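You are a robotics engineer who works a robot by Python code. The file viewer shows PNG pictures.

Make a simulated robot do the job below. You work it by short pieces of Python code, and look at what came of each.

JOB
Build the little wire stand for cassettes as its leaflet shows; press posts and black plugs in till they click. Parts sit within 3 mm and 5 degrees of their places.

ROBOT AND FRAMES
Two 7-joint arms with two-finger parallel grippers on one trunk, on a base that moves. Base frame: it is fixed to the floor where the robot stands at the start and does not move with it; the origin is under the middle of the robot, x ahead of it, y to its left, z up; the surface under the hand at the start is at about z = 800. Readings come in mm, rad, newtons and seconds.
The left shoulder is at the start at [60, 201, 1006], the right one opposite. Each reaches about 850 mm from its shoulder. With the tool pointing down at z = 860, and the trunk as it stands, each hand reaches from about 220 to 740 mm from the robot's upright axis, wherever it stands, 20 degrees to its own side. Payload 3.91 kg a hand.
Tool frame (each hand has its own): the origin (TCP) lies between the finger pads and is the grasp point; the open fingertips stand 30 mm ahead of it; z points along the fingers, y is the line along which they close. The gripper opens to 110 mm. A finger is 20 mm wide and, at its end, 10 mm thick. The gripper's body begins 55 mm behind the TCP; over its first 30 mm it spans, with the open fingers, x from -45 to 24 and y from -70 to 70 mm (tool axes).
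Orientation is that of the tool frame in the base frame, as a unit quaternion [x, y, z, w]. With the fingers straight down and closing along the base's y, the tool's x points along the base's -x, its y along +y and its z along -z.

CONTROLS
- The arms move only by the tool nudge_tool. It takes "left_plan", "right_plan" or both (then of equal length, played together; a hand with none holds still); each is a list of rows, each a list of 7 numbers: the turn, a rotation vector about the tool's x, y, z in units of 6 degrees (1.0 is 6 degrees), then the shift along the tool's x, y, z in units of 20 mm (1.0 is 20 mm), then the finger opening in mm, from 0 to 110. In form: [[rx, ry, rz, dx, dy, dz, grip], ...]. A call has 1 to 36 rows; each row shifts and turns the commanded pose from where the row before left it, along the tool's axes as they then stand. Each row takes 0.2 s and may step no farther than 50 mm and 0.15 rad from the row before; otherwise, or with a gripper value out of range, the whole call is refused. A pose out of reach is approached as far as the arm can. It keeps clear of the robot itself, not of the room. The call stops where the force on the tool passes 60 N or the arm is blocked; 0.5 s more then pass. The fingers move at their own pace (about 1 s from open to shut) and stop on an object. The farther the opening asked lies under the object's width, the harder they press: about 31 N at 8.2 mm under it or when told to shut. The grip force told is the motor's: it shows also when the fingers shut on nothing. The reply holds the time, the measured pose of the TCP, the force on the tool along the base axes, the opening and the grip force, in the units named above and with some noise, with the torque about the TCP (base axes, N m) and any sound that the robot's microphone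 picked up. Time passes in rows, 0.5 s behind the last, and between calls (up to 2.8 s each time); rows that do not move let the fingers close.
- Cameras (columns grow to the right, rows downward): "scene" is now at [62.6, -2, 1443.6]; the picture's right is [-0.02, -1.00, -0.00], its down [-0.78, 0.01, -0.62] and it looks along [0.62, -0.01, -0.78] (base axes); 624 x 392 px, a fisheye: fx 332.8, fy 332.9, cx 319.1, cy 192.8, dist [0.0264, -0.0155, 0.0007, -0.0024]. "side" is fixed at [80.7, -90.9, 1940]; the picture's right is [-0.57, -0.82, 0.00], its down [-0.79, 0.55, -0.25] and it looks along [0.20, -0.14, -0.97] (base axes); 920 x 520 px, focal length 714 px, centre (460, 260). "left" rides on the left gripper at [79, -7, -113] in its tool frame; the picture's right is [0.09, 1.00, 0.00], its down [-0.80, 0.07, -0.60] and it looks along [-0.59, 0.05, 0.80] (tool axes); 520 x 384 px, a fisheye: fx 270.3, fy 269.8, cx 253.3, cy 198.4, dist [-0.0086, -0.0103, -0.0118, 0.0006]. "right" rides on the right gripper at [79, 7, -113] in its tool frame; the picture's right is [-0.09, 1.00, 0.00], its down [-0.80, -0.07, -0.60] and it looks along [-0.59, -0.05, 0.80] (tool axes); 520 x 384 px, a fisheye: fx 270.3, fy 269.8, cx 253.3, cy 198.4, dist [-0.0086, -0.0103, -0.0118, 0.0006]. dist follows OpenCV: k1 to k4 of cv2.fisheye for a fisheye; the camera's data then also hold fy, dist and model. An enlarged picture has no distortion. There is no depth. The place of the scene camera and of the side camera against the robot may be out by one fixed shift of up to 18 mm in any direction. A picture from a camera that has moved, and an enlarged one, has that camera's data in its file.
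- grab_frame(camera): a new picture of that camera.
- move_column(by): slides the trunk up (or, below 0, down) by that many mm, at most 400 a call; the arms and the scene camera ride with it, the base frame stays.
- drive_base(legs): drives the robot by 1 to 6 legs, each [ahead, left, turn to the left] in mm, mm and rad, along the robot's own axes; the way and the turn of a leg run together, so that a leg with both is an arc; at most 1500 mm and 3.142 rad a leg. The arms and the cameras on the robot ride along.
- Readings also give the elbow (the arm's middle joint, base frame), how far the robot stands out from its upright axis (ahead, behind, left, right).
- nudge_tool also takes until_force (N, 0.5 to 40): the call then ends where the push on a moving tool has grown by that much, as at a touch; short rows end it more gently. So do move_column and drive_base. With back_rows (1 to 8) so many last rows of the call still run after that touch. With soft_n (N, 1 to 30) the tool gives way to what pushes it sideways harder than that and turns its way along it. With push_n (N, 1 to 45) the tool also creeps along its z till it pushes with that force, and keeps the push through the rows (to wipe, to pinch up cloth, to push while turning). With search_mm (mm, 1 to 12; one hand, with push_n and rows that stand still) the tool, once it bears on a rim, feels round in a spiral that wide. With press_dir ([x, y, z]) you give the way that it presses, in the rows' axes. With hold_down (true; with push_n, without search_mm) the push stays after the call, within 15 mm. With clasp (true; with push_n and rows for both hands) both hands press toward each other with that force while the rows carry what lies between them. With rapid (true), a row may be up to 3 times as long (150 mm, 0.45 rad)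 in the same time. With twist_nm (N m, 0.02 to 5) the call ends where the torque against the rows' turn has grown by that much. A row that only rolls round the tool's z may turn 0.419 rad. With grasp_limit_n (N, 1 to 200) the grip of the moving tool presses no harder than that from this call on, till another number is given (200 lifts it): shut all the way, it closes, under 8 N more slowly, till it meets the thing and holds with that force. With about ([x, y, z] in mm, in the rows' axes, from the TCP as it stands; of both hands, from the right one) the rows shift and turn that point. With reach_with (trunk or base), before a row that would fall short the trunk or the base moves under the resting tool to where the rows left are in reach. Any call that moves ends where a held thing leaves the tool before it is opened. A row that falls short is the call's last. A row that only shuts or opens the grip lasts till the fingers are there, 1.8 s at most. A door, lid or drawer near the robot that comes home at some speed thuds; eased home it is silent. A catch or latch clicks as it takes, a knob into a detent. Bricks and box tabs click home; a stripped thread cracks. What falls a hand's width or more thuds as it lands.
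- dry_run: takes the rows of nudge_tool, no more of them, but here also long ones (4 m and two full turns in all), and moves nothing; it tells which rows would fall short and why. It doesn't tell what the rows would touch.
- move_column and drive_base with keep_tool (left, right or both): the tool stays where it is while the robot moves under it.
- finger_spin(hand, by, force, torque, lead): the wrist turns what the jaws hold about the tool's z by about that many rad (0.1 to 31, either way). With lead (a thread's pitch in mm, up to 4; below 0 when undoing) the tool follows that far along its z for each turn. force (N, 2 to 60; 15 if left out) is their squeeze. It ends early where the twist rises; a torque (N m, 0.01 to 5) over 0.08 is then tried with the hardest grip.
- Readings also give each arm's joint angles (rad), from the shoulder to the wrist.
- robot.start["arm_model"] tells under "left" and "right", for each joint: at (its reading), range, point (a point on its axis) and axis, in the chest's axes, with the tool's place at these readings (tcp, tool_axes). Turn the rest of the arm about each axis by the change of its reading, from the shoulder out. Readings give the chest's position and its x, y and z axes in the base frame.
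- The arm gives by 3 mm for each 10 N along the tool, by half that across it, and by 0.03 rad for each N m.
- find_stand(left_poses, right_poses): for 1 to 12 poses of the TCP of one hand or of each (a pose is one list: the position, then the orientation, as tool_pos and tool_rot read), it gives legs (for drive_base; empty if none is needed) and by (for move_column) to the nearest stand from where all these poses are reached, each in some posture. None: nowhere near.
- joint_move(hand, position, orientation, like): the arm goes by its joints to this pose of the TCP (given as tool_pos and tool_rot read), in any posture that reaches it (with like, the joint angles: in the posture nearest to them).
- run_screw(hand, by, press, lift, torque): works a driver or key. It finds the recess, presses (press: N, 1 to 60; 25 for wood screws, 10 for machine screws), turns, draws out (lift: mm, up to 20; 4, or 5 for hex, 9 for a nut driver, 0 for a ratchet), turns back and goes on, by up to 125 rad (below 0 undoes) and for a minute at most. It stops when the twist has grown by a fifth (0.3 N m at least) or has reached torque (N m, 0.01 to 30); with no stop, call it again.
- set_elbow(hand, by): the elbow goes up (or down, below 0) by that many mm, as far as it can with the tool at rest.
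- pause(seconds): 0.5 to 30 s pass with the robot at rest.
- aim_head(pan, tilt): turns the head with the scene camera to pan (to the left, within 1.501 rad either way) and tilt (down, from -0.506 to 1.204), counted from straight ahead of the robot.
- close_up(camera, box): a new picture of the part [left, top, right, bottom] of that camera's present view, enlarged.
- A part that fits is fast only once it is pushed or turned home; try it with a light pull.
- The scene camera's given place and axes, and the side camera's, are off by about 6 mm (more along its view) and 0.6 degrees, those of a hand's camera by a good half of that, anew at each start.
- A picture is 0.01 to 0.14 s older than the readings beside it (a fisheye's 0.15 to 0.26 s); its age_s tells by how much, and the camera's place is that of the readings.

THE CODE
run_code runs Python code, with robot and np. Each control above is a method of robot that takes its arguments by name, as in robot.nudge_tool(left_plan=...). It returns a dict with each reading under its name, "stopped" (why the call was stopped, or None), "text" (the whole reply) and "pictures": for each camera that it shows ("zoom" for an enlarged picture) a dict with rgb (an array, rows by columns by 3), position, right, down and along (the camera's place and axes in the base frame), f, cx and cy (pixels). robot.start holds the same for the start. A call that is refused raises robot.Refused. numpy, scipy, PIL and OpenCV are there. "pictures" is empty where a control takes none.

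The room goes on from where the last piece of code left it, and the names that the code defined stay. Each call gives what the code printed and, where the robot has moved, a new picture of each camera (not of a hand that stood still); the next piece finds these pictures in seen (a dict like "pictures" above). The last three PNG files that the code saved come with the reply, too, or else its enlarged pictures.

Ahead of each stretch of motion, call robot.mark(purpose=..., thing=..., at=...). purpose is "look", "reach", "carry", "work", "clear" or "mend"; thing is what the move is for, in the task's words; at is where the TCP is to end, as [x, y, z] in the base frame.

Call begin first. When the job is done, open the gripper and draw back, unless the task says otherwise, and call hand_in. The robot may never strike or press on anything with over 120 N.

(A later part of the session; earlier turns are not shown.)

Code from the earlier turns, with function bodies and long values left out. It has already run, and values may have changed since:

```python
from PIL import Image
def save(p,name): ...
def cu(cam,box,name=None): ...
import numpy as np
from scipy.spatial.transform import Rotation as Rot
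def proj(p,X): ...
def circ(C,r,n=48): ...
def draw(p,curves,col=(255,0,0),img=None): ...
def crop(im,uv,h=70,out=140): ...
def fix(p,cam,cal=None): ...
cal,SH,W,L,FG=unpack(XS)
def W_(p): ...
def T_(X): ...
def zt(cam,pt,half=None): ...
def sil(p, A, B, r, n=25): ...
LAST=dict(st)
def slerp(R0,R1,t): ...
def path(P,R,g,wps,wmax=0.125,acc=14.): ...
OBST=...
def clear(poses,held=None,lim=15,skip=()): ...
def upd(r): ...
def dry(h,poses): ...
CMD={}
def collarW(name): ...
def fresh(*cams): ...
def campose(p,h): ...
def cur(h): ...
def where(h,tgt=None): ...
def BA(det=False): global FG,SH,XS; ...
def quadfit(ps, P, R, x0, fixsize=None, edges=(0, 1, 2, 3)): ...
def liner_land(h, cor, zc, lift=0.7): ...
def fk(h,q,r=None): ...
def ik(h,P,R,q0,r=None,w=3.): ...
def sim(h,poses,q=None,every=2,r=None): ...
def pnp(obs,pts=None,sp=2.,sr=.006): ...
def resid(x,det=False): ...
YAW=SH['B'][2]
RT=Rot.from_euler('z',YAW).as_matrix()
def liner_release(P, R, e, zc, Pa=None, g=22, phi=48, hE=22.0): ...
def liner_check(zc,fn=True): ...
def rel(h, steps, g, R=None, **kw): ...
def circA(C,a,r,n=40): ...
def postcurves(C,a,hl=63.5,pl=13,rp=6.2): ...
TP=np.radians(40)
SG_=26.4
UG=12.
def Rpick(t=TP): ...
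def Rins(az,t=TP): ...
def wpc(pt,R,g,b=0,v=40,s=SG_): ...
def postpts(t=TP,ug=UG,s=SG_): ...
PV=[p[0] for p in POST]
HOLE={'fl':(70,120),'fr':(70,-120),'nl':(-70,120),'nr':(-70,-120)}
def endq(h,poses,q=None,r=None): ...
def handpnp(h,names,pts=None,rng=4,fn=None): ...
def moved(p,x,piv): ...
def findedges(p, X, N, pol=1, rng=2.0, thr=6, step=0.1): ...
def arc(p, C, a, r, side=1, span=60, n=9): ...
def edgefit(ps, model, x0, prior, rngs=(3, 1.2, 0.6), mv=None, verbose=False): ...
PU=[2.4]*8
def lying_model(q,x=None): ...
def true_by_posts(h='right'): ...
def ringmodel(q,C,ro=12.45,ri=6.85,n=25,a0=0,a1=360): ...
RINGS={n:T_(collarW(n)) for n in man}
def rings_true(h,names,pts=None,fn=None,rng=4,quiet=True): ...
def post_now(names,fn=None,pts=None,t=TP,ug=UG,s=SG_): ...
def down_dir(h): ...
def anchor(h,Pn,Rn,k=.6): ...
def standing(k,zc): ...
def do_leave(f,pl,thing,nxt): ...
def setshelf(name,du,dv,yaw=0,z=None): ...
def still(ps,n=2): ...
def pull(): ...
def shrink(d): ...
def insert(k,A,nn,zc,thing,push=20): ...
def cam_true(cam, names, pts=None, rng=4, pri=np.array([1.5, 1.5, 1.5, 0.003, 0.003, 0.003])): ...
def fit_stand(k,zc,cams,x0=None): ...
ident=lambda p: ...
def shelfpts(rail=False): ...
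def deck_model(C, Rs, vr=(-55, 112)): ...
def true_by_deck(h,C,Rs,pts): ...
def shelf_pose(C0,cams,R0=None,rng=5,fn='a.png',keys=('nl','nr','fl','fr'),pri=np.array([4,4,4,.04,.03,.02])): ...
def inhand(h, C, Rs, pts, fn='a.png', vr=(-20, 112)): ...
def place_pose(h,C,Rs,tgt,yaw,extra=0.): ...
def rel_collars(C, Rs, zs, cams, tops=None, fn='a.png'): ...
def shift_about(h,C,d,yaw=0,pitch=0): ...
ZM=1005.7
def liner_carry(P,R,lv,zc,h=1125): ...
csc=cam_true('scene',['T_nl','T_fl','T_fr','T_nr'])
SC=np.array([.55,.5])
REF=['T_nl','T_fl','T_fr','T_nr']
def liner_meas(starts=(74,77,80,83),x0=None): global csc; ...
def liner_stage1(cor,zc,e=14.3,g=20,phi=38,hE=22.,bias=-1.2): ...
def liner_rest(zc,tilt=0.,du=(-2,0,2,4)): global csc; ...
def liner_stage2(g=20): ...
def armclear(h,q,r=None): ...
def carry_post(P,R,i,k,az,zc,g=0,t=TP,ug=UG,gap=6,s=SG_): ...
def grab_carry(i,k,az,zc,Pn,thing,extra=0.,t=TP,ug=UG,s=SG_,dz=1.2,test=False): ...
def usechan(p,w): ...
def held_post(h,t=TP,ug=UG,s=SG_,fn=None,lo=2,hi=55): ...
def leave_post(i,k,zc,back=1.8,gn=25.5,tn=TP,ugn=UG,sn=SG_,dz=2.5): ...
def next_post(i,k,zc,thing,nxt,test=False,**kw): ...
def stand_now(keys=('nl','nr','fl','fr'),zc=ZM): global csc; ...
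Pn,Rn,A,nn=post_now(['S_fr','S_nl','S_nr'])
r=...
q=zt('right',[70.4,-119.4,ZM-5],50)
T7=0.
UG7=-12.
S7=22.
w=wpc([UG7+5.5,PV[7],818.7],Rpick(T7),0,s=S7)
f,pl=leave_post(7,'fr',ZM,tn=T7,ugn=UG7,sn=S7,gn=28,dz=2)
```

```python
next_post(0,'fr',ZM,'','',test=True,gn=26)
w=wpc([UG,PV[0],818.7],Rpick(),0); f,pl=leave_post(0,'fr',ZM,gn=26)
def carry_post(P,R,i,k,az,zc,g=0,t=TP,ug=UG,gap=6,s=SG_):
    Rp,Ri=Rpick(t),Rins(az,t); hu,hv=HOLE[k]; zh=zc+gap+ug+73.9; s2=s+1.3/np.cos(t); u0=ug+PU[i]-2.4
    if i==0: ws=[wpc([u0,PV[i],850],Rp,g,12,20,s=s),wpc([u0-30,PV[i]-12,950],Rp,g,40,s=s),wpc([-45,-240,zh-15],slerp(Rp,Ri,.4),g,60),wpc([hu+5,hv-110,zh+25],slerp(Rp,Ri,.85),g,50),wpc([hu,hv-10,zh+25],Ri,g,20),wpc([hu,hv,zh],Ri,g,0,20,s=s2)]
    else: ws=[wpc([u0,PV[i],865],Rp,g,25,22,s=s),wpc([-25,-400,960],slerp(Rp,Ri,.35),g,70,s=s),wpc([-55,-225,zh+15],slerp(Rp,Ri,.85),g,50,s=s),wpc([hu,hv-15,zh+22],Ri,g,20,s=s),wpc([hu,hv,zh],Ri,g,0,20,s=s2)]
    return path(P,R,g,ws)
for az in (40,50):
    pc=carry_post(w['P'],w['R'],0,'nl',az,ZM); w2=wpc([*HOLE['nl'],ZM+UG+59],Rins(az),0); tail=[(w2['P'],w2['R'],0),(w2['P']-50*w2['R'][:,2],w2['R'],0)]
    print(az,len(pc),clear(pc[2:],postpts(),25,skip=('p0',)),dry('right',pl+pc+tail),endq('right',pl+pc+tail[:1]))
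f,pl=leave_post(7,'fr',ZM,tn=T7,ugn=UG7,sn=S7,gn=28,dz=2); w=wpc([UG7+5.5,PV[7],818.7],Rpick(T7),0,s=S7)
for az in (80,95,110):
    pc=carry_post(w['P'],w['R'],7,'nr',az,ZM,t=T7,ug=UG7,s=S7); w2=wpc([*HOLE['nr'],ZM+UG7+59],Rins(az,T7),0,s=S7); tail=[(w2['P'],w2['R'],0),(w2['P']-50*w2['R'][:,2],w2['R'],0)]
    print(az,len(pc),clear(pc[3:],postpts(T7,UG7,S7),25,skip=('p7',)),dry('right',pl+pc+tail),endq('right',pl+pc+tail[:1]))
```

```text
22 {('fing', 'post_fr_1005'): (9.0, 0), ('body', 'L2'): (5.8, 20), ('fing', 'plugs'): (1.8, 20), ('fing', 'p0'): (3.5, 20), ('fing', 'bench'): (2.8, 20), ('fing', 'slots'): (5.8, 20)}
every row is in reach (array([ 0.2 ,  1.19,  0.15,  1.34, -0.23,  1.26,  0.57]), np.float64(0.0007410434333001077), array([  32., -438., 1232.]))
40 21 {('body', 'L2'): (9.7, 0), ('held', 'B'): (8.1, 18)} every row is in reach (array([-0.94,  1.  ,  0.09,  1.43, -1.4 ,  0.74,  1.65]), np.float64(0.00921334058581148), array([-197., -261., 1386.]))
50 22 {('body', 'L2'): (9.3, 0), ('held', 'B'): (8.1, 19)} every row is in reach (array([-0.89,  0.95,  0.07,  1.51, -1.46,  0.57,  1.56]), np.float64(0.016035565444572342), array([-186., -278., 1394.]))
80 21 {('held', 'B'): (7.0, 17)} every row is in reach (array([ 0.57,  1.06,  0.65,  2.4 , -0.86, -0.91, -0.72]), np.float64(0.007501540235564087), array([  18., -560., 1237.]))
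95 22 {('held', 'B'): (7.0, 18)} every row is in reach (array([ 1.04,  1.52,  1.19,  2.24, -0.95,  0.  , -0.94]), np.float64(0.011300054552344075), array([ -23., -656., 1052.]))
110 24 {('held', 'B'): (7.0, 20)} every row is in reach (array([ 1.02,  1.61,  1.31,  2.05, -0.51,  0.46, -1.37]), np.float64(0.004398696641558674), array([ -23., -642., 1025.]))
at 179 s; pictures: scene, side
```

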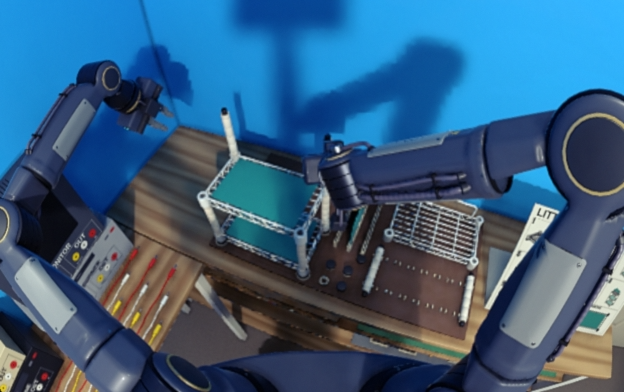

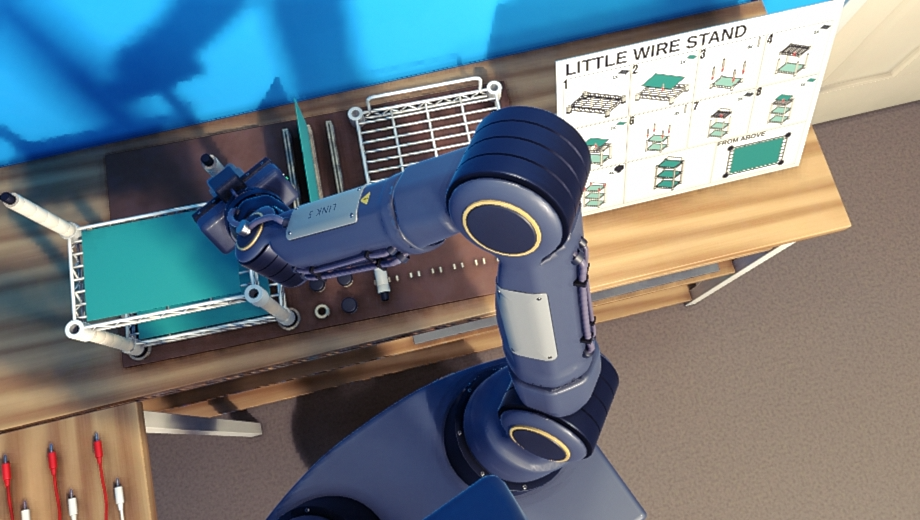

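```python
PLUG0={'a':(-25.1,-174.9),'b':(-25.1,-219.9),'c':(-70.1,-219.9),'d':(17.6,-240.1)}
def plugcurves(C,r=12.,h=10.): return [circ(C,r),circ(C-[0,0,h],r)]
fresh(); csc=cam_true('scene',REF)
ims=[]
for cam,c,hf in (('side',ident,25),('scene',csc,20)):
    q=c(zt(cam,[-5,-220,822],hf)); ims.append(draw(q,sum([plugcurves(W_([*p,829.5])) for p in PLUG0.values()],[]))[:520])
Image.fromarray(np.hstack(ims)).save('a.png')
del OBST['plugs']
for k,p in PLUG0.items(): OBST['Plug'+k]=((p[0]-12,p[0]+12),(p[1]-12.3,p[1]+12.3),(800,830))
UG0=-22.
next_post(0,'fr',ZM,'','',test=True,gn=24.8,ugn=UG0)
w=wpc([UG0,PV[0],818.7],Rpick(),0); f,pl=leave_post(0,'fr',ZM,gn=24.8,ugn=UG0)
pc=carry_post(w['P'],w['R'],0,'nl',45,ZM,ug=UG0); w2=wpc([*HOLE['nl'],ZM+UG0+59],Rins(45),0); tail=[(w2['P'],w2['R'],0),(w2['P']-50*w2['R'][:,2],w2['R'],0)]
print(len(pc),clear(pc+tail[:1],postpts(ug=UG0),25,skip=('p0',)),dry('right',pl+pc+tail),endq('right',pl+pc+tail[:1]))
```

```text
scene ['T_nl', 'T_fr', 'T_nr'] [-0.54 -0.65  0.23] [ 0.03 -0.02  0.03] res 0.07
22 {('fing', 'post_fr_1005'): (8.5, 0), ('body', 'L2'): (5.8, 20), ('fing', 'p0'): (2.9, 20), ('fing', 'bench'): (2.8, 20), ('fing', 'Plugd'): (4.8, 20)}
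every row is in reach (array([ 0.19,  1.16,  0.15,  1.48, -0.23,  1.16,  0.6 ]), np.float64(0.0007106295043884651), array([  28., -440., 1245.]))
21 {('body', 'L2'): (5.8, 0), ('fing', 'bench'): (11.5, 0), ('fing', 'Plugd'): (14.2, 0), ('held', 'bench'): (11.2, 0), ('held', 'T'): (18.3, 0), ('held', 'Plugd'): (16.2, 0), ('held', 'B'): (-13.9, 21)} every row is in reach (array([-0.96,  1.03, -0.01,  1.5 , -1.49,  0.58,  1.74]), np.float64(0.014492909774600361), array([-204., -253., 1381.]))
at 179 s; pictures: scene, side, a.png
```

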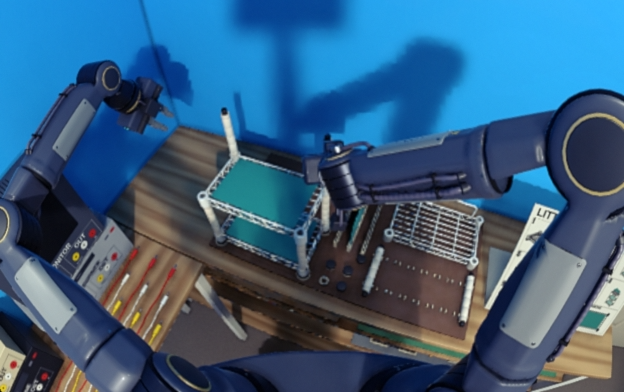

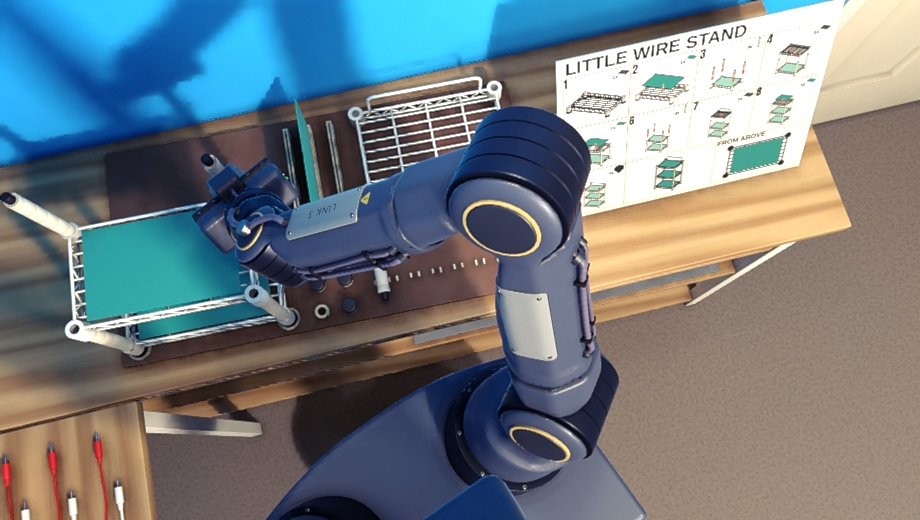

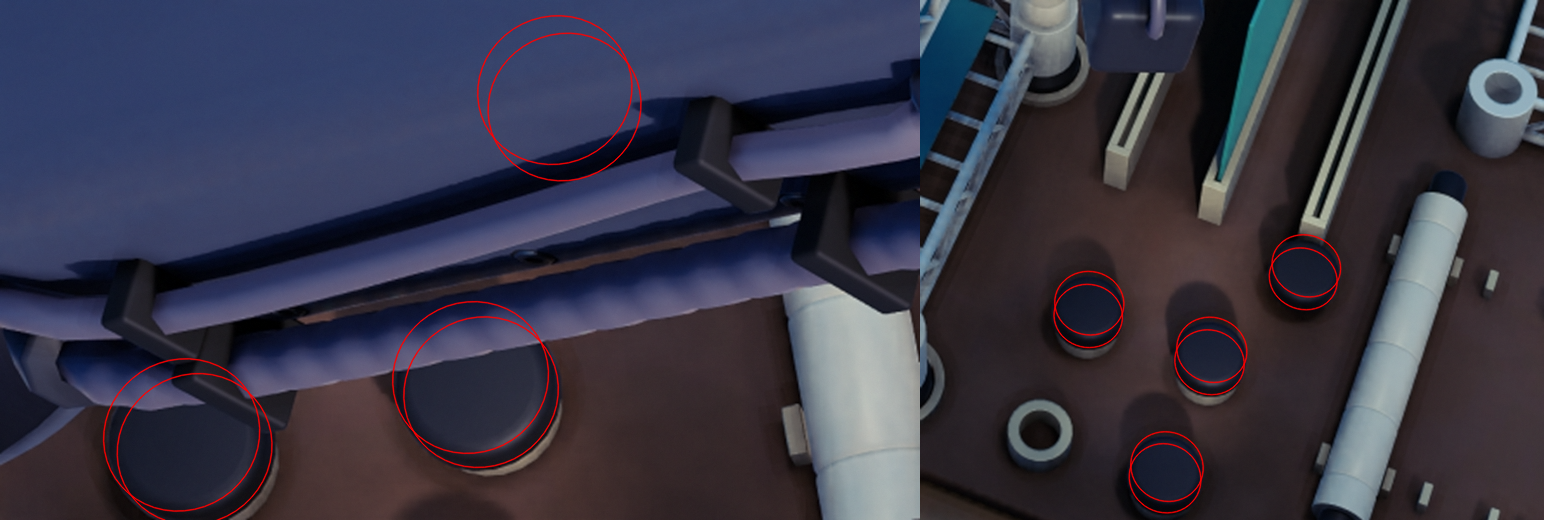

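```python
Pn,Rn=next_post(0,'fr',ZM,'sixth post','seventh post',gn=24.8,ugn=UG0)
```

```text
22 {('fing', 'post_fr_1005'): (8.5, 0), ('body', 'L2'): (5.8, 20), ('fing', 'p0'): (2.9, 20), ('fing', 'bench'): (2.8, 20), ('fing', 'Plugd'): (4.8, 20)}
every row is in reach (array([ 0.19,  1.16,  0.15,  1.48, -0.23,  1.16,  0.6 ]), np.float64(0.0007106295043884651), array([  28., -440., 1245.]))
t 180.0 stopped None | right joints allow a turn about the tool's z of: [1.047, -6.283]
 err [-0.79 -1.99 -1.21] [-0.17 -0.06  0.03]
right T [  51.38 -128.7  1096.2 ] z [ 0.67  0.38 -0.64] x [-0.55 -0.32 -0.77] w 26.3 gf 0.2 F [-1.1   0.29 -0.4 ] M [-0.    0.01  0.  ] q [-0.469, 0.527, 0.106, 2.026, -1.827, 0.609, 1.897]
t 185.5 stopped None | right joints allow a turn about the tool's z of: [3.316, -4.189]
 err [ 0.3  -1.02  0.67] [ 0.   -0.01  0.  ]
right T [  -3.51 -278.09  839.8 ] z [-0.64  0.   -0.77] x [-0.77  0.    0.64] w 24.5 gf 0.1 F [-1.22 -0.2  -0.2 ] M [ 0.01  0.04 -0.03] q [0.159, 1.147, 0.115, 1.487, -0.187, 1.148, 0.578]
elbow [  24.69 -435.14 1248.6 ]
true-reported [-0.64 -0.6  -0.9 ] [-0.    0.02 -0.07] (37, 37, 0.003) [0.22 0.12 0.41] true-cmd [-0.34 -1.61 -0.23] [-0.    0.   -0.07]
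at 186 s; pictures: scene, right, side, a.png
```

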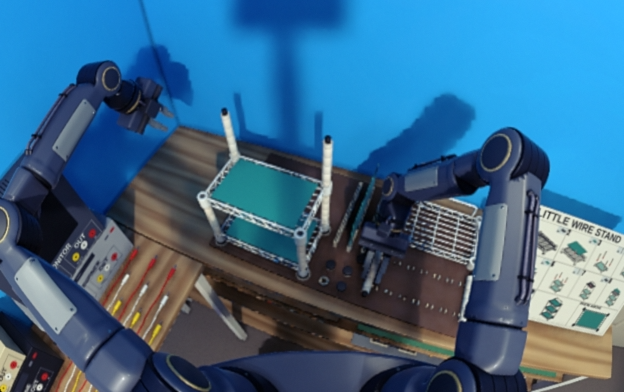

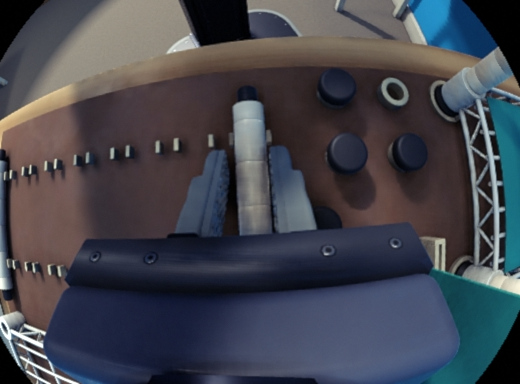

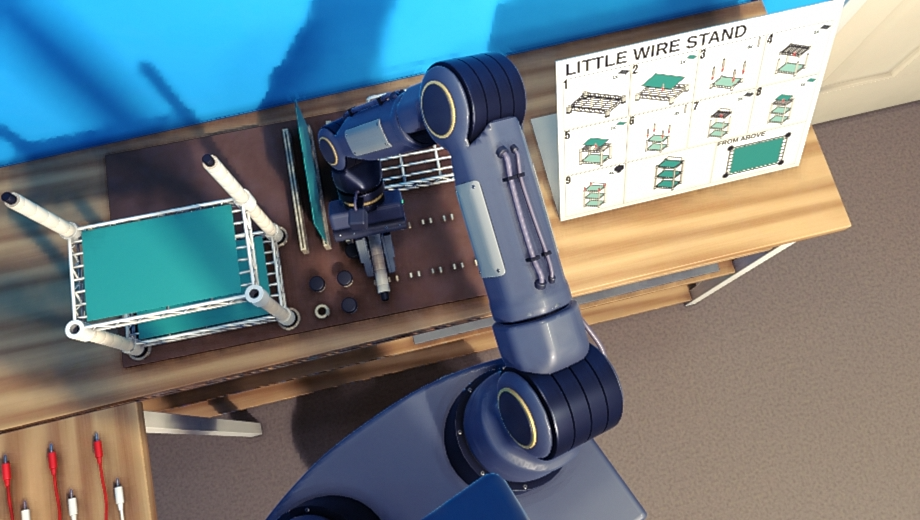

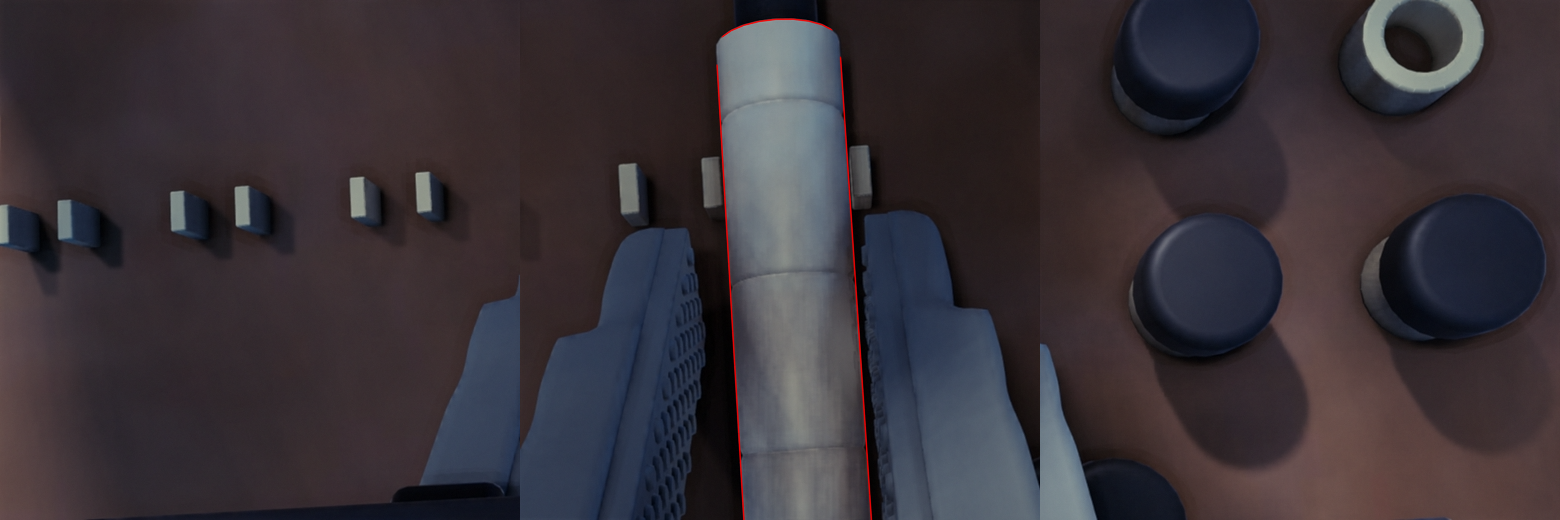

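```python
Pn=Pn+RT@[0,.5,0]
r=grab_carry(0,'nl',45,ZM,Pn,'seventh post',ug=UG0)
Pn,Rn,A,nn=post_now(['S_nl','S_nr'],ug=UG0)
print('hole',HOLE['nl'])
```

```text
21 {('held', 'B'): (8.1, 17)} every row is in reach
(array([-1.  ,  0.99, -0.05,  1.48, -1.38,  0.57,  1.65]), np.float64(0.002859853830493237), array([-213., -261., 1392.]))
t 191.5 stopped None | right joints allow a turn about the tool's z of: [3.142, -4.538]
 err [ 1.34 -0.79 -2.63] [-0.    0.14 -0.1 ]
right T [ -84.09  105.3  1082.6 ] z [ 0.54  0.54 -0.64] x [-0.46 -0.45 -0.76] w 17.7 gf 31.0 F [-0.66 -0.5  -1.1 ] M [ 0.01 -0.02  0.03] q [-1.0, 0.984, -0.054, 1.485, -1.37, 0.567, 1.634]
elbow [-214.1  -264.13 1393.  ]
held [-0.97  0.56 -0.04] [-0.01  0.08] (135, 134, 0.002) [0.09 0.2  0.03]
right ['S_nl'] true-reported [-1.23  1.97  2.83] [ 0.09 -0.03  0.01] (44, 42, 0.019) [0.43 0.24 0.29]
shoulder [ -68.96  122.37 1026.35] lean deg [-0.17  0.15] tip [ -69.    122.4  1013.95]
hole (np.float64(-69.4871681469282), np.float64(120.68665191429189))
at 192 s; pictures: scene, right, side, a.png
```

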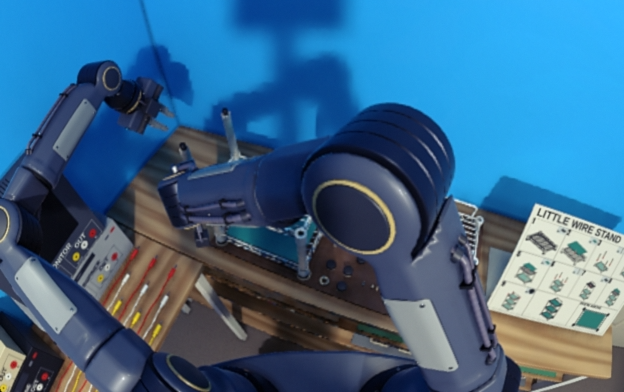

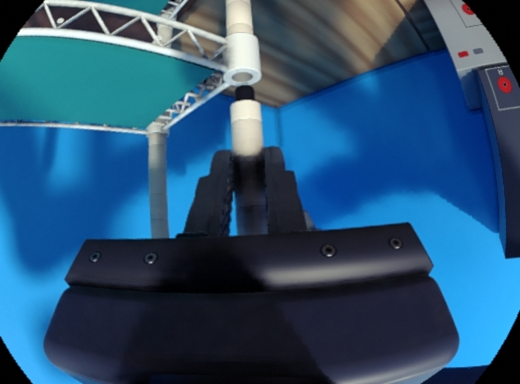

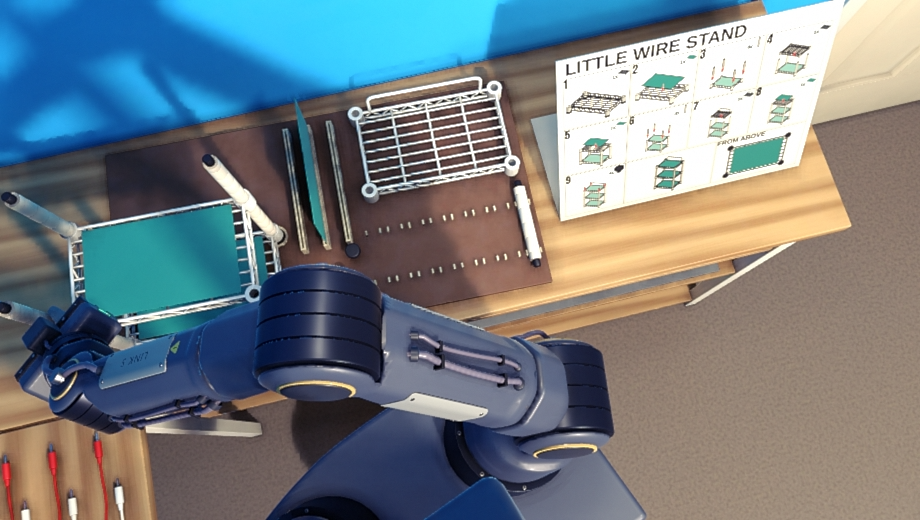

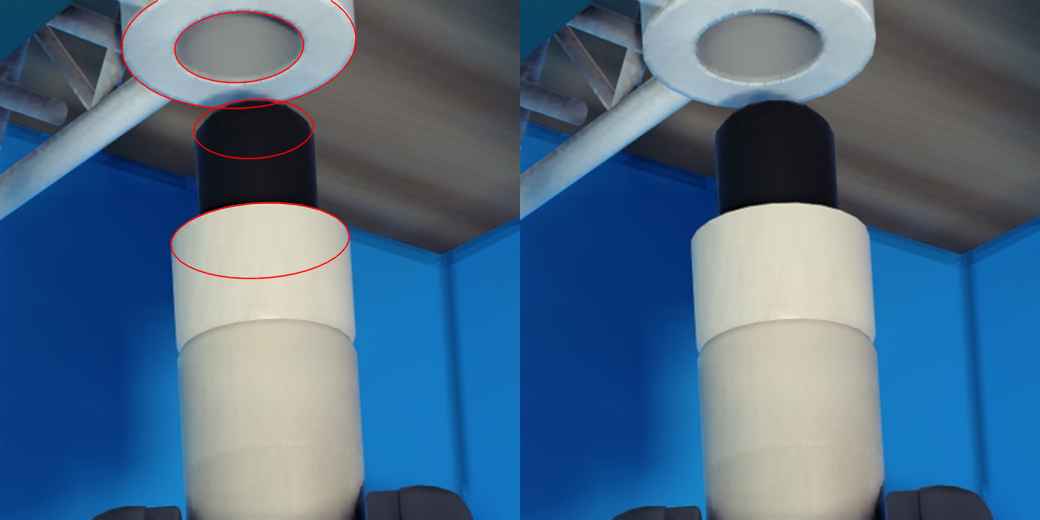

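```python
r=insert('nl',A,nn,ZM,'seventh post')
if 'snap' in r['text']:
    r=pull()
fresh(); q=zt('right',[-69.5,120.7,ZM-5],50); save(q,'a.png')
standing('nl',ZM)
def leave_post(i,k,zc,back=1.8,gn=25.5,tn=TP,ugn=UG,sn=SG_,dz=2.5):
    P,R=CMD['right']; P1=P-[0,0,back]; Rp=Rpick(tn); u0=ugn+PU[i]-2.4
    first=[(P1,R,0),(P1,R,gn)]
    ws=[dict(P=P1-R[:,2]*50,R=R,g=gn,b=22,v=25),wpc([-75,-110,1100],slerp(R,Rp,.35),gn,60),wpc([-40,-330,1010],slerp(R,Rp,.8),gn,60),wpc([u0-20,PV[i]+12,885],Rp,gn,25,s=sn),wpc([u0,PV[i],845],Rp,gn,10,25,s=sn),wpc([u0,PV[i],817.5+dz],Rp,gn,0,12,s=sn)]
    return first,path(P1,R,gn,ws)
next_post(7,'nl',ZM,'','',test=True,tn=T7,ugn=UG7,sn=S7,gn=28,dz=2)
f,pl=leave_post(7,'nl',ZM,tn=T7,ugn=UG7,sn=S7,gn=28,dz=2); sim('right',pl,every=3)
```

```text
corr [-0.29 -1.03 -6.25]
t 192.3 stopped None | right joints allow a turn about the tool's z of: [3.142, -4.538]
right T [ -84.46  105.9  1074.7 ] z [ 0.54  0.54 -0.64] x [-0.46 -0.45 -0.76] w 17.7 gf 31.6 F [ 0.11 -0.5  -1.1 ] M [-0.02  0.01  0.02] q [-1.007, 0.995, -0.066, 1.494, -1.391, 0.555, 1.665]
t 194.8 stopped stopped in row 3 (right hand): it sank and bears again, or is held from two sides; the commanded pose is now the measured one | right joints allow a turn about the tool's z of: [3.142, -4.712] / the right tool went since the first touch: [-0.1, 0.7, -0.9] / heard: snap / stopped in row 3 (right hand): it sank and bears again, or is held from two sides; the commanded pose is now the measured one
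right T [ -85.07  104.77 1061.6 ] z [ 0.54  0.55 -0.64] x [-0.45 -0.45 -0.77] w 17.7 gf 30.8 F [ 0.13 -0.05 -0.2 ] M [ 0.03 -0.03  0.  ] q [-1.025, 1.025, -0.099, 1.504, -1.445, 0.531, 1.742]
t 195.6 stopped None | right joints allow a turn about the tool's z of: [3.142, -4.712]
right T [ -83.29  105.21 1061.8 ] z [ 0.54  0.55 -0.64] x [-0.45 -0.45 -0.77] w 17.7 gf 30.6 F [ 1.48  0.09 -3.9 ] M [0.05 0.13 0.01] q [-1.021, 1.021, -0.094, 1.503, -1.435, 0.531, 1.73]
mean [ 0.28 -0.66 -3.02]
24 {('fing', 'post_nl_1005'): (12.0, 0), ('fing', 'p7'): (4.5, 22), ('fing', 'bench'): (3.5, 22), ('body', 'leaflet'): (14.4, 22)}
every row is in reach (array([ 0.4 ,  0.68, -0.32,  2.17, -0.62,  0.13,  0.38]), np.float64(0.002787806722124706), array([ -45., -545., 1356.]))
0 [-1.04  1.   -0.1   1.53 -1.45  0.54  1.75] 0.0 elbow [-224. -257. 1392.]
3 [-1.03  0.77 -0.05  1.76 -1.32  0.6   1.7 ] 0.0 elbow [-222. -322. 1434.]
6 [-0.89  0.48  0.01  1.99 -1.04  0.67  1.51] 0.0 elbow [-205. -418. 1460.]
9 [-0.69  0.29 -0.01  2.18 -0.82  0.66  1.32] 0.0 elbow [-202. -488. 1463.]
12 [-0.44  0.19 -0.1   2.3  -0.64  0.63  1.03] 0.0 elbow [-203. -526. 1459.]
15 [-0.15  0.23 -0.25  2.37 -0.62  0.48  0.75] 0.0 elbow [-182. -532. 1451.]
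18 [ 0.24  0.39 -0.31  2.32 -0.61  0.31  0.44] 0.0 elbow [-123. -544. 1421.]
21 [ 0.4   0.61 -0.3   2.19 -0.62  0.19  0.37] 0.0 elbow [ -61. -551. 1371.]
23 [ 0.4   0.68 -0.32  2.17 -0.62  0.13  0.38] 0.0 elbow [ -45. -545. 1356.]
at 196 s; pictures: scene, right, side, a.png
```

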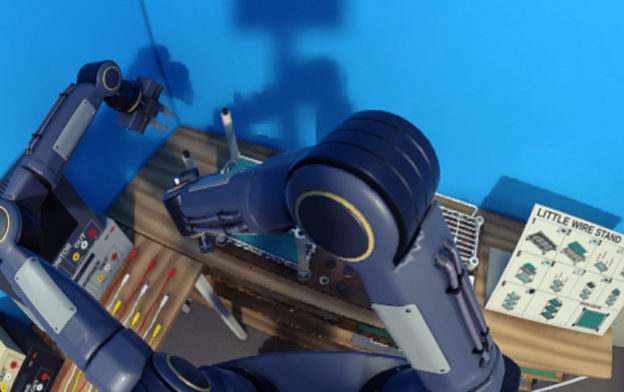

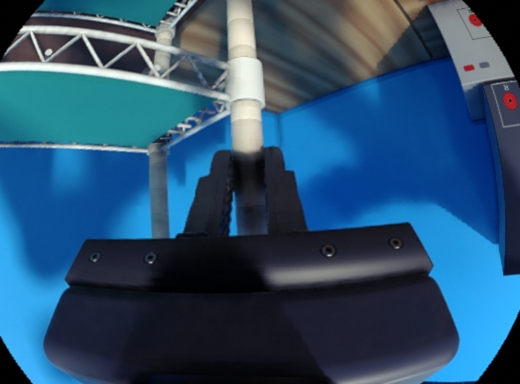

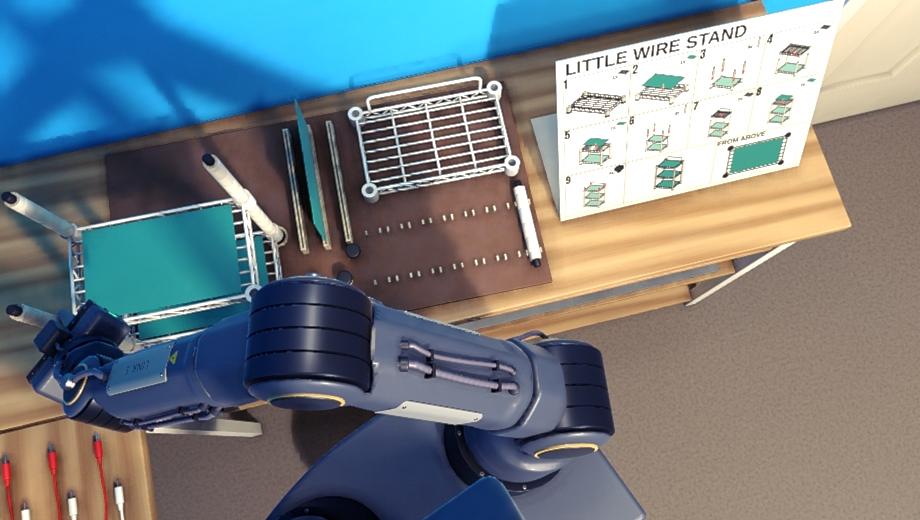

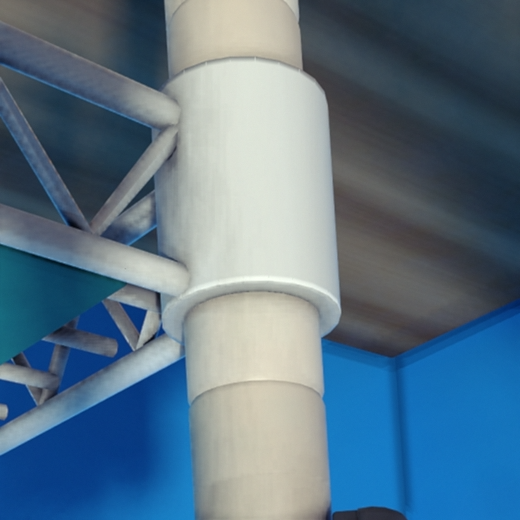

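```python
Pn,Rn=next_post(7,'nl',ZM,'seventh post','eighth post',tn=T7,ugn=UG7,sn=S7,gn=28,dz=2)
```

```text
24 {('fing', 'post_nl_1005'): (12.0, 0), ('fing', 'p7'): (4.5, 22), ('fing', 'bench'): (3.5, 22), ('body', 'leaflet'): (14.4, 22)}
every row is in reach (array([ 0.4 ,  0.68, -0.32,  2.17, -0.62,  0.13,  0.38]), np.float64(0.002787806722124706), array([ -45., -545., 1356.]))
t 196.5 stopped None | right joints allow a turn about the tool's z of: [3.142, -4.712]
 err [ 1.17  0.62 -2.5 ] [ 0.14 -0.34 -0.06]
right T [ -84.57  105.64 1061.6 ] z [ 0.54  0.55 -0.64] x [-0.45 -0.45 -0.77] w 28.5 gf 0.0 F [-0.15  0.59 -0.3 ] M [-0.   -0.02 -0.02] q [-1.026, 1.025, -0.103, 1.503, -1.45, 0.529, 1.749]
t 202.4 stopped None | right joints allow a turn about the tool's z of: [4.363, -4.014]
 err [-1.24  1.09 -3.02] [-0.21 -0.11  0.43]
right T [  -5.99 -527.5   840.4 ] z [ 0.  0. -1.] x [-1. -0. -0.] w 28.5 gf 0.0 F [ 0.18  0.84 -0.4 ] M [ 0.    0.   -0.01] q [0.372, 0.681, -0.344, 2.176, -0.572, 0.124, 0.342]
elbow [ -44.82 -545.52 1354.9 ]
true-reported [ 2.14 -0.74  1.89] [-0.   -0.    0.05] (33, 32, 0.011) [0.1  0.11 0.35] true-cmd [ 0.9   0.35 -1.13] [-0.21 -0.11  0.47]
at 202 s; pictures: scene, right, side, a.png
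```

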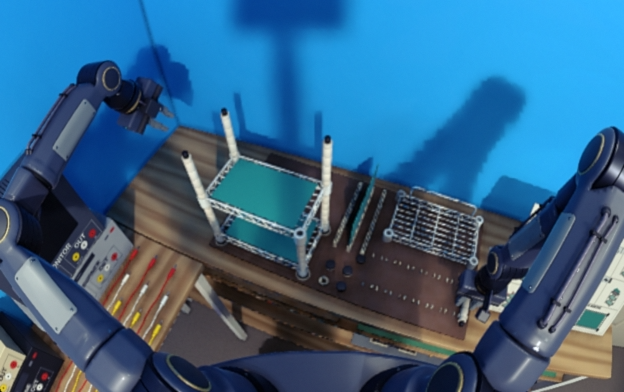

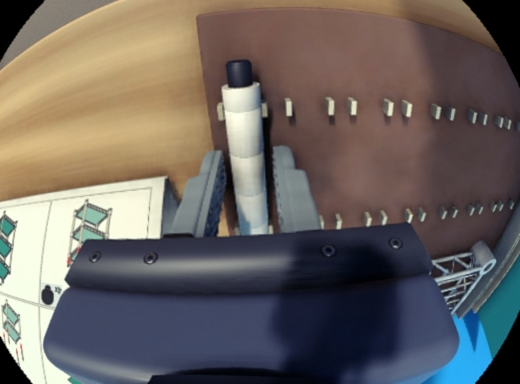

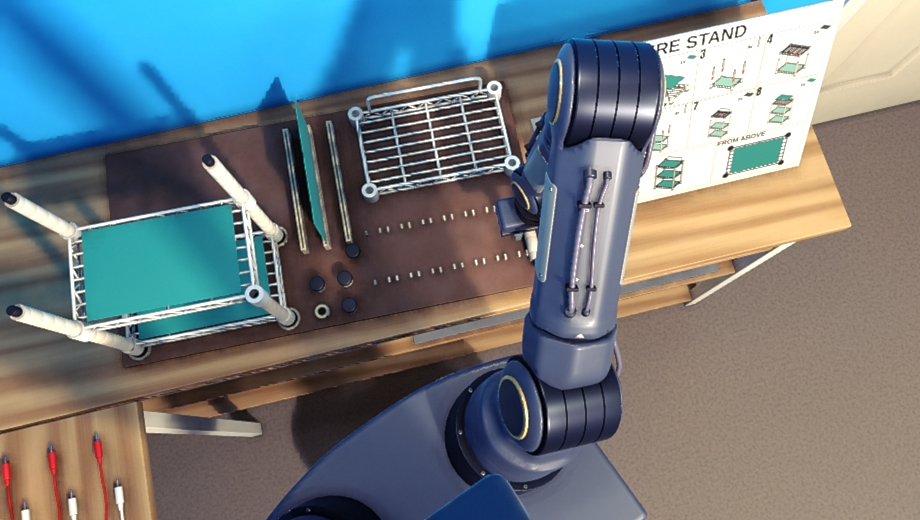

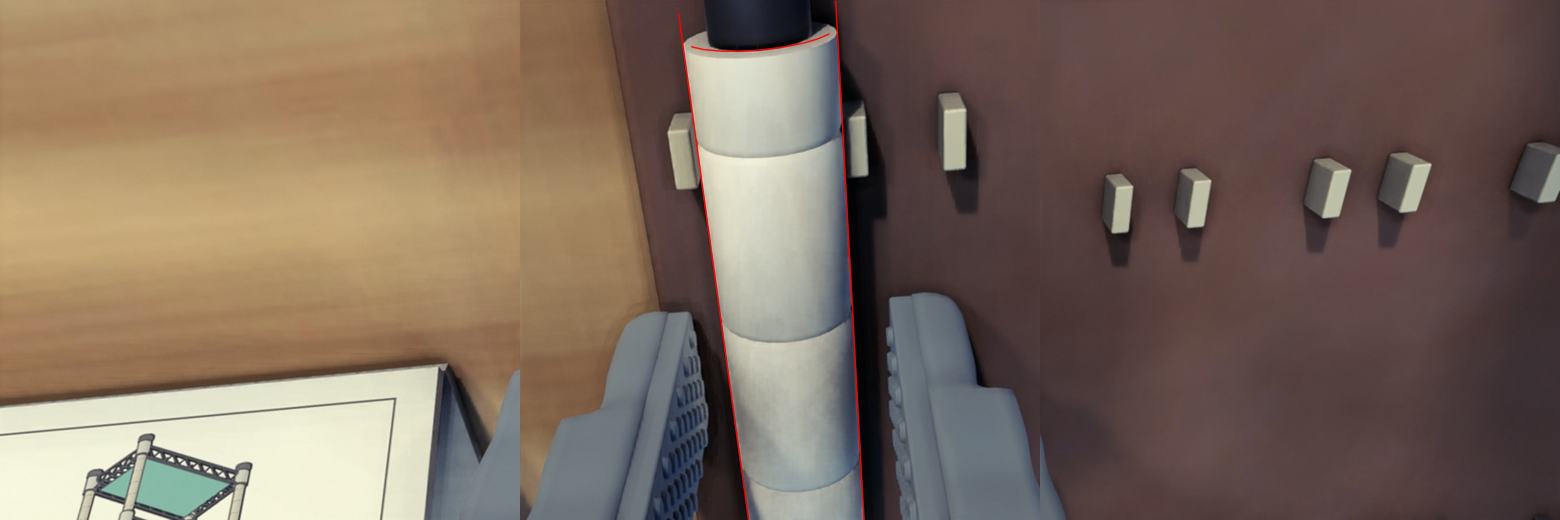

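```python
Pn=Pn+RT@[-.8,0,0]
w=wpc([UG7+5.5,PV[7],818.7],Rpick(T7),0,s=S7); pc=carry_post(w['P'],w['R'],7,'nr',82,ZM,t=T7,ug=UG7,s=S7)
q=np.array(LAST['right_joint angles'])
for P,R,g in pc: q,e=ik('right',P,R,q); print(armclear('right',q),end=' ')
r=grab_carry(7,'nr',82,ZM,Pn,'eighth post',t=T7,ug=UG7,s=S7)
fresh(); P,R=where('right')
A=P+R@[UG7+60.5,0,S7+1.3]; print('shoulder by reading',T_(A))
csc=cam_true('scene',REF)
H=W_(RINGS['S_nr']); cs=postcurves(A+[0,0,62.9],[0,0,-1],62.9,12.4,6.4)+[circ(H,12.45),circ(H,6.85)]
V=[zt('right',T_(H)+[0,0,12],50),zt('side',T_(H)+[0,0,20],30),csc(zt('scene',T_(H)+[0,0,20],25))]
Image.fromarray(np.hstack([draw(v,cs)[:520] for v in V])).save('a.png')
```

```text
('leaflet', 88) ('leaflet', 99) ('leaflet', 123) ('leaflet', 147) ('leaflet', 169) ('leaflet', 189) ('leaflet', 206) ('leaflet', 220) ('leaflet', 231) ('leaflet', 239) ('leaflet', 244) ('leaflet', 248) ('leaflet', 250) ('leaflet', 251) ('leaflet', 251) ('leaflet', 250) ('leaflet', 237) ('leaflet', 213) ('B', 189) ('leaflet', 174) ('leaflet', 168) 21 {('held', 'B'): (7.0, 17)} every row is in reach
(array([ 0.66,  1.03,  0.8 ,  2.41, -0.84, -0.77, -0.72]), np.float64(0.0029973032739914218), array([   9., -588., 1237.]))
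t 208.1 stopped None | right joints allow a turn about the tool's z of: [5.934, -3.491]
 err [ 2.46  1.73 -3.  ] [ 0.31 -0.04  0.12]
right T [ -72.22 -140.76 1073.2 ] z [0.13 0.99 0.  ] x [-0.  0. -1.] w 17.6 gf 31.2 F [ 0.   -0.76 -1.  ] M [-0.01  0.02 -0.01] q [0.644, 1.03, 0.778, 2.4, -0.855, -0.782, -0.702]
elbow [   8.79 -585.59 1236.9 ]
right at [ -70.4  -140.65 1070.6 ] z [0.137, 0.991, 0.005] x [0.001, 0.005, -1.0] err [ 2.46  1.73 -3.  ] [ 0.31 -0.04  0.12]
shoulder by reading [ -67.17 -117.31 1022.23]
scene ['T_nl', 'T_fl', 'T_fr'] [-0.2   0.41 -0.18] [-0.03 -0.01 -0.02] res 0.04
at 208 s; pictures: scene, right, side
```

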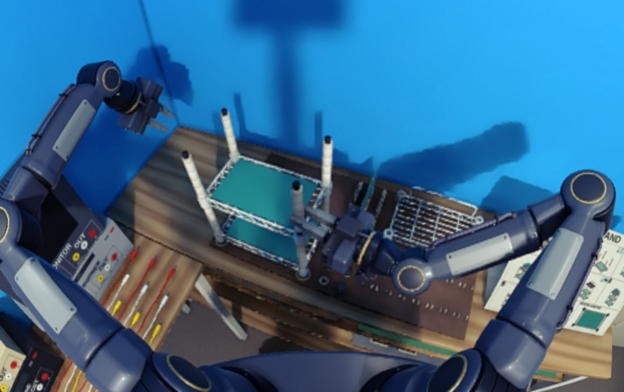

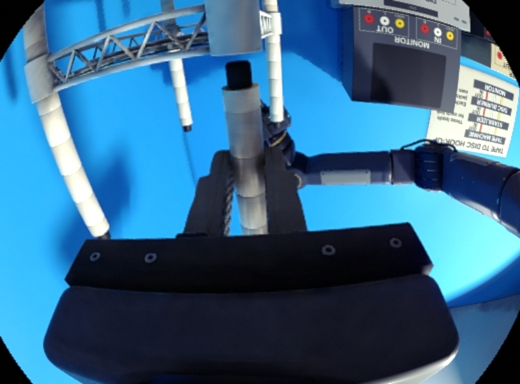

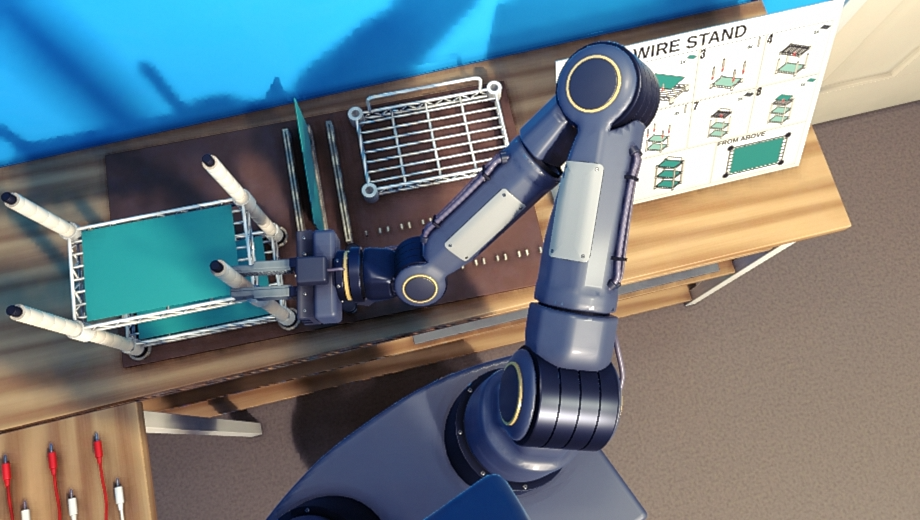

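```python
def lateral(q,segs):
    H=segs[0][0]; w=H-q['position']; w[2]=0; w/=np.linalg.norm(w); s=np.array([-w[1],w[0],0]); out=[]; cv=[]
    for A_,B_,r_ in segs:
        x,st_,sd=edgefit([q],lambda q,x:[(X,N,0) for X,N in sil(q,A_+s*x[0],B_+s*x[0],r_,30)],np.zeros(1),np.array([2.]),rngs=(3,1,.4))
        out.append((A_@s+x[0],st_[1])); cv+=[X for X,N in sil(q,A_+s*x[0],B_+s*x[0],r_,3)]
    return s@RT,out[1][0]-out[0][0],[o[1] for o in out],draw(q,cv+[circ(segs[0][0]+[0,0,2],12.45)])
A0=W_([-68,-118,1022.5]); ims=[]; rows_=[]; b=[]
for q in V:
    q=usechan(q,[.8,.2,0])
    s,off,n,im=lateral(q,[(H-[0,0,2],H-[0,0,28],12.45),(A0+[0,0,1],A0+[0,0,30],9.5)]); print(s,round(off,2),n); ims.append(crop(im,proj(q,H+[0,0,10])[0],250,400)); rows_.append(s[:2]); b.append(off)
Image.fromarray(np.hstack(ims)).save('a.png')
d=np.linalg.lstsq(np.array(rows_),np.array(b),rcond=None)[0]; print('post-collar',d,np.array(rows_)@d-b)
```

```text
[-0.98  0.19  0.  ] -0.07 [26, 40]
[-0.69  0.72  0.  ] 0.18 [35, 30]
[-0.47  0.88  0.  ] 0.66 [57, 12]
post-collar [0.28 0.75] [-0.06  0.17 -0.13]
at 208 s; pictures: a.png
```

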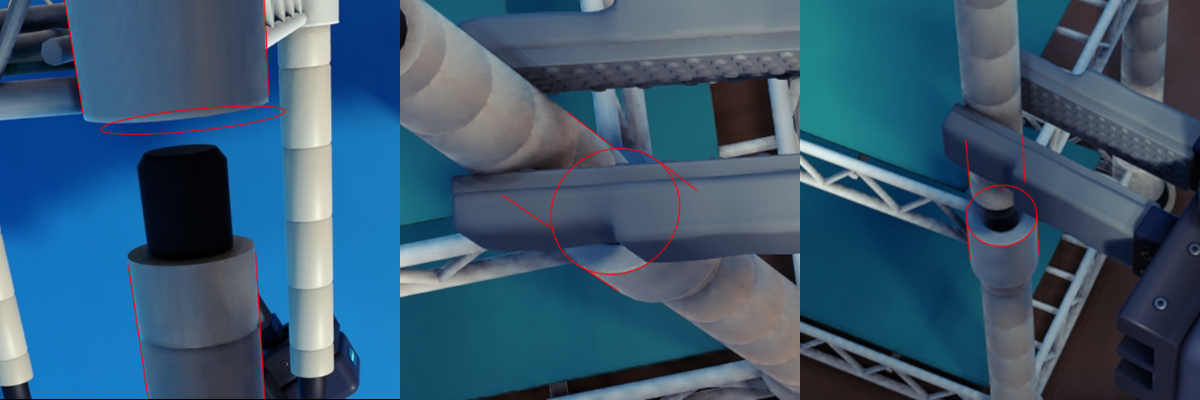

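```python
A=W_([HOLE['nr'][0]+.28,HOLE['nr'][1]+.75,1023.]); nn=np.array([0,0,-1.])
r=insert('nr',A,nn,ZM,'eighth post')
if 'snap' in r['text']:
    r=pull()
fresh(); q=zt('right',[-69.5,-119.4,ZM+2],50); save(q,'a.png')
```

```text
corr [-0.17 -0.45 -2.9 ]
t 208.7 stopped None | right joints allow a turn about the tool's z of: [5.934, -3.491]
right T [ -72.17 -142.16 1070.  ] z [0.13 0.99 0.  ] x [-0.  0. -1.] w 17.6 gf 30.8 F [-0.49  0.12 -0.1 ] M [ 0.   -0.01  0.01] q [0.648, 1.04, 0.771, 2.4, -0.866, -0.785, -0.705]
t 211.5 stopped stopped in row 3 (right hand): it sank and bears again, or is held from two sides; the commanded pose is now the measured one | right joints allow a turn about the tool's z of: [5.934, -3.316] / the right tool went since the first touch: [-0.1, -0.3, -0.9] / heard: snap / stopped in row 3 (right hand): it sank and bears again, or is held from two sides; the commanded pose is now the measured one
right T [ -72.38 -140.4  1054.8 ] z [0.13 0.99 0.01] x [ 0.    0.01 -1.  ] w 17.6 gf 31.2 F [-0.07  1.17 -0.8 ] M [0.06 0.03 0.01] q [0.654, 1.098, 0.731, 2.384, -0.918, -0.805, -0.73]
t 212.4 stopped None | right joints allow a turn about the tool's z of: [5.934, -3.316]
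right T [ -71.77 -141.55 1055.4 ] z [0.13 0.99 0.01] x [ 0.    0.01 -1.  ] w 17.6 gf 30.5 F [ 0.41  0.07 -2.5 ] M [-0.13  0.08  0.04] q [0.649, 1.087, 0.735, 2.386, -0.904, -0.799, -0.726]
mean [-0.06 -0.04 -2.64]
at 212 s; pictures: scene, right, side, a.png
```

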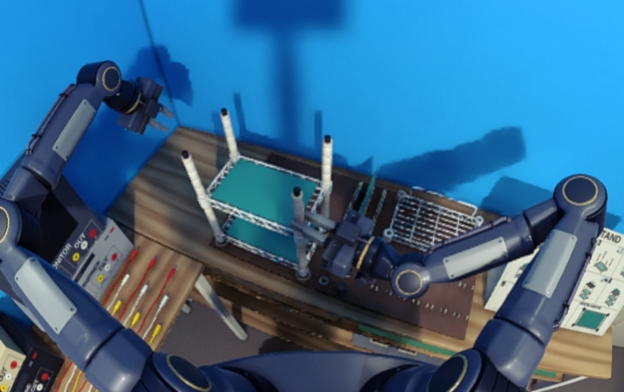

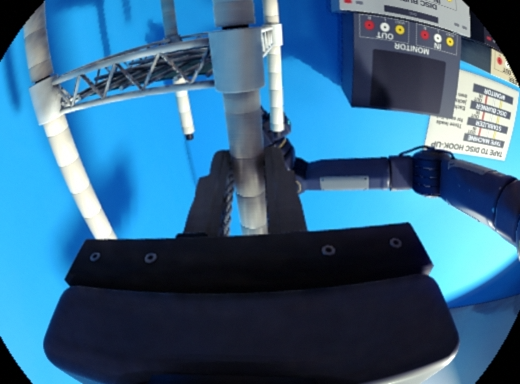

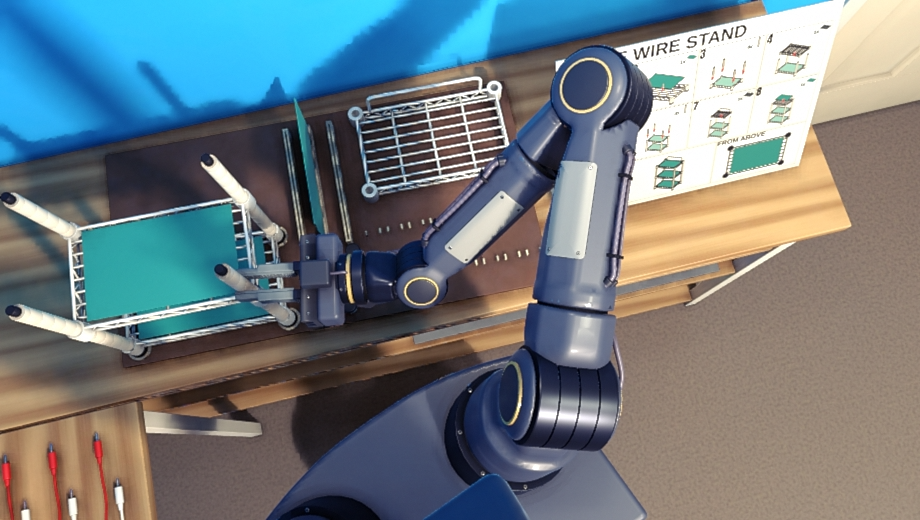

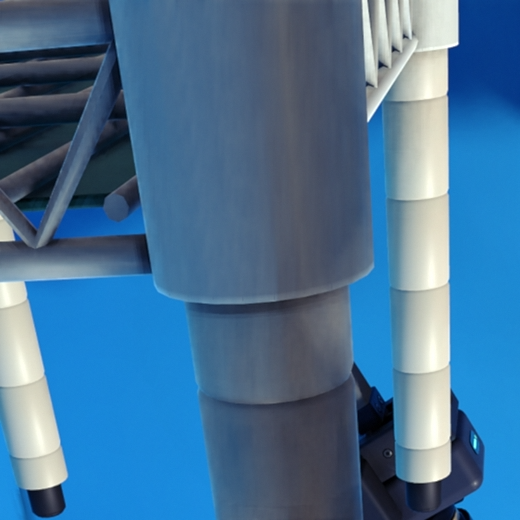

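```python
standing('nr',ZM)
fresh(); csc=cam_true('scene',REF)
a=fix(cu('side',[120,40,520,130]),'side'); b=csc(fix(cu('scene',[215,70,495,230]),'scene')); save(a,'a.png'); save(b,'b.png')
TC=T_([SH['T'][0],SH['T'][1],SH['T'][3]]); print(TC,np.degrees(SH['T'][2]-YAW))
ps=[usechan(p,[1,0,0]) for p in (zt('side',[249,-405,880],55),csc(zt('scene',[249,-405,880],45)))]
def rmodel(q,x): return [(X,N,1) for X,N in sil(q,W_([x[0],-480,x[1]]),W_([x[0],-330,x[1]]),x[2],60)]
x,st_,sd=edgefit(ps,rmodel,np.array([249.2,883,2.3]),np.array([.5,5,.5]),rngs=(3,1,.5)); print(x,st_,sd)
Image.fromarray(np.hstack([draw(p,[m[0] for m in rmodel(p,x)])[:520] for p in ps])).save('c.png')
```

```text
scene ['T_nl', 'T_fl', 'T_fr'] [-0.11  0.52 -0.41] [-0.05 -0.02 -0.01] res 0.06
[ 179.19 -405.29  837.84] -0.03089321289113869
[248.92 883.5    2.26] (231, 212, 0.102) [0.07 0.09 0.01]
at 212 s; pictures: a.png, b.png, c.png
```

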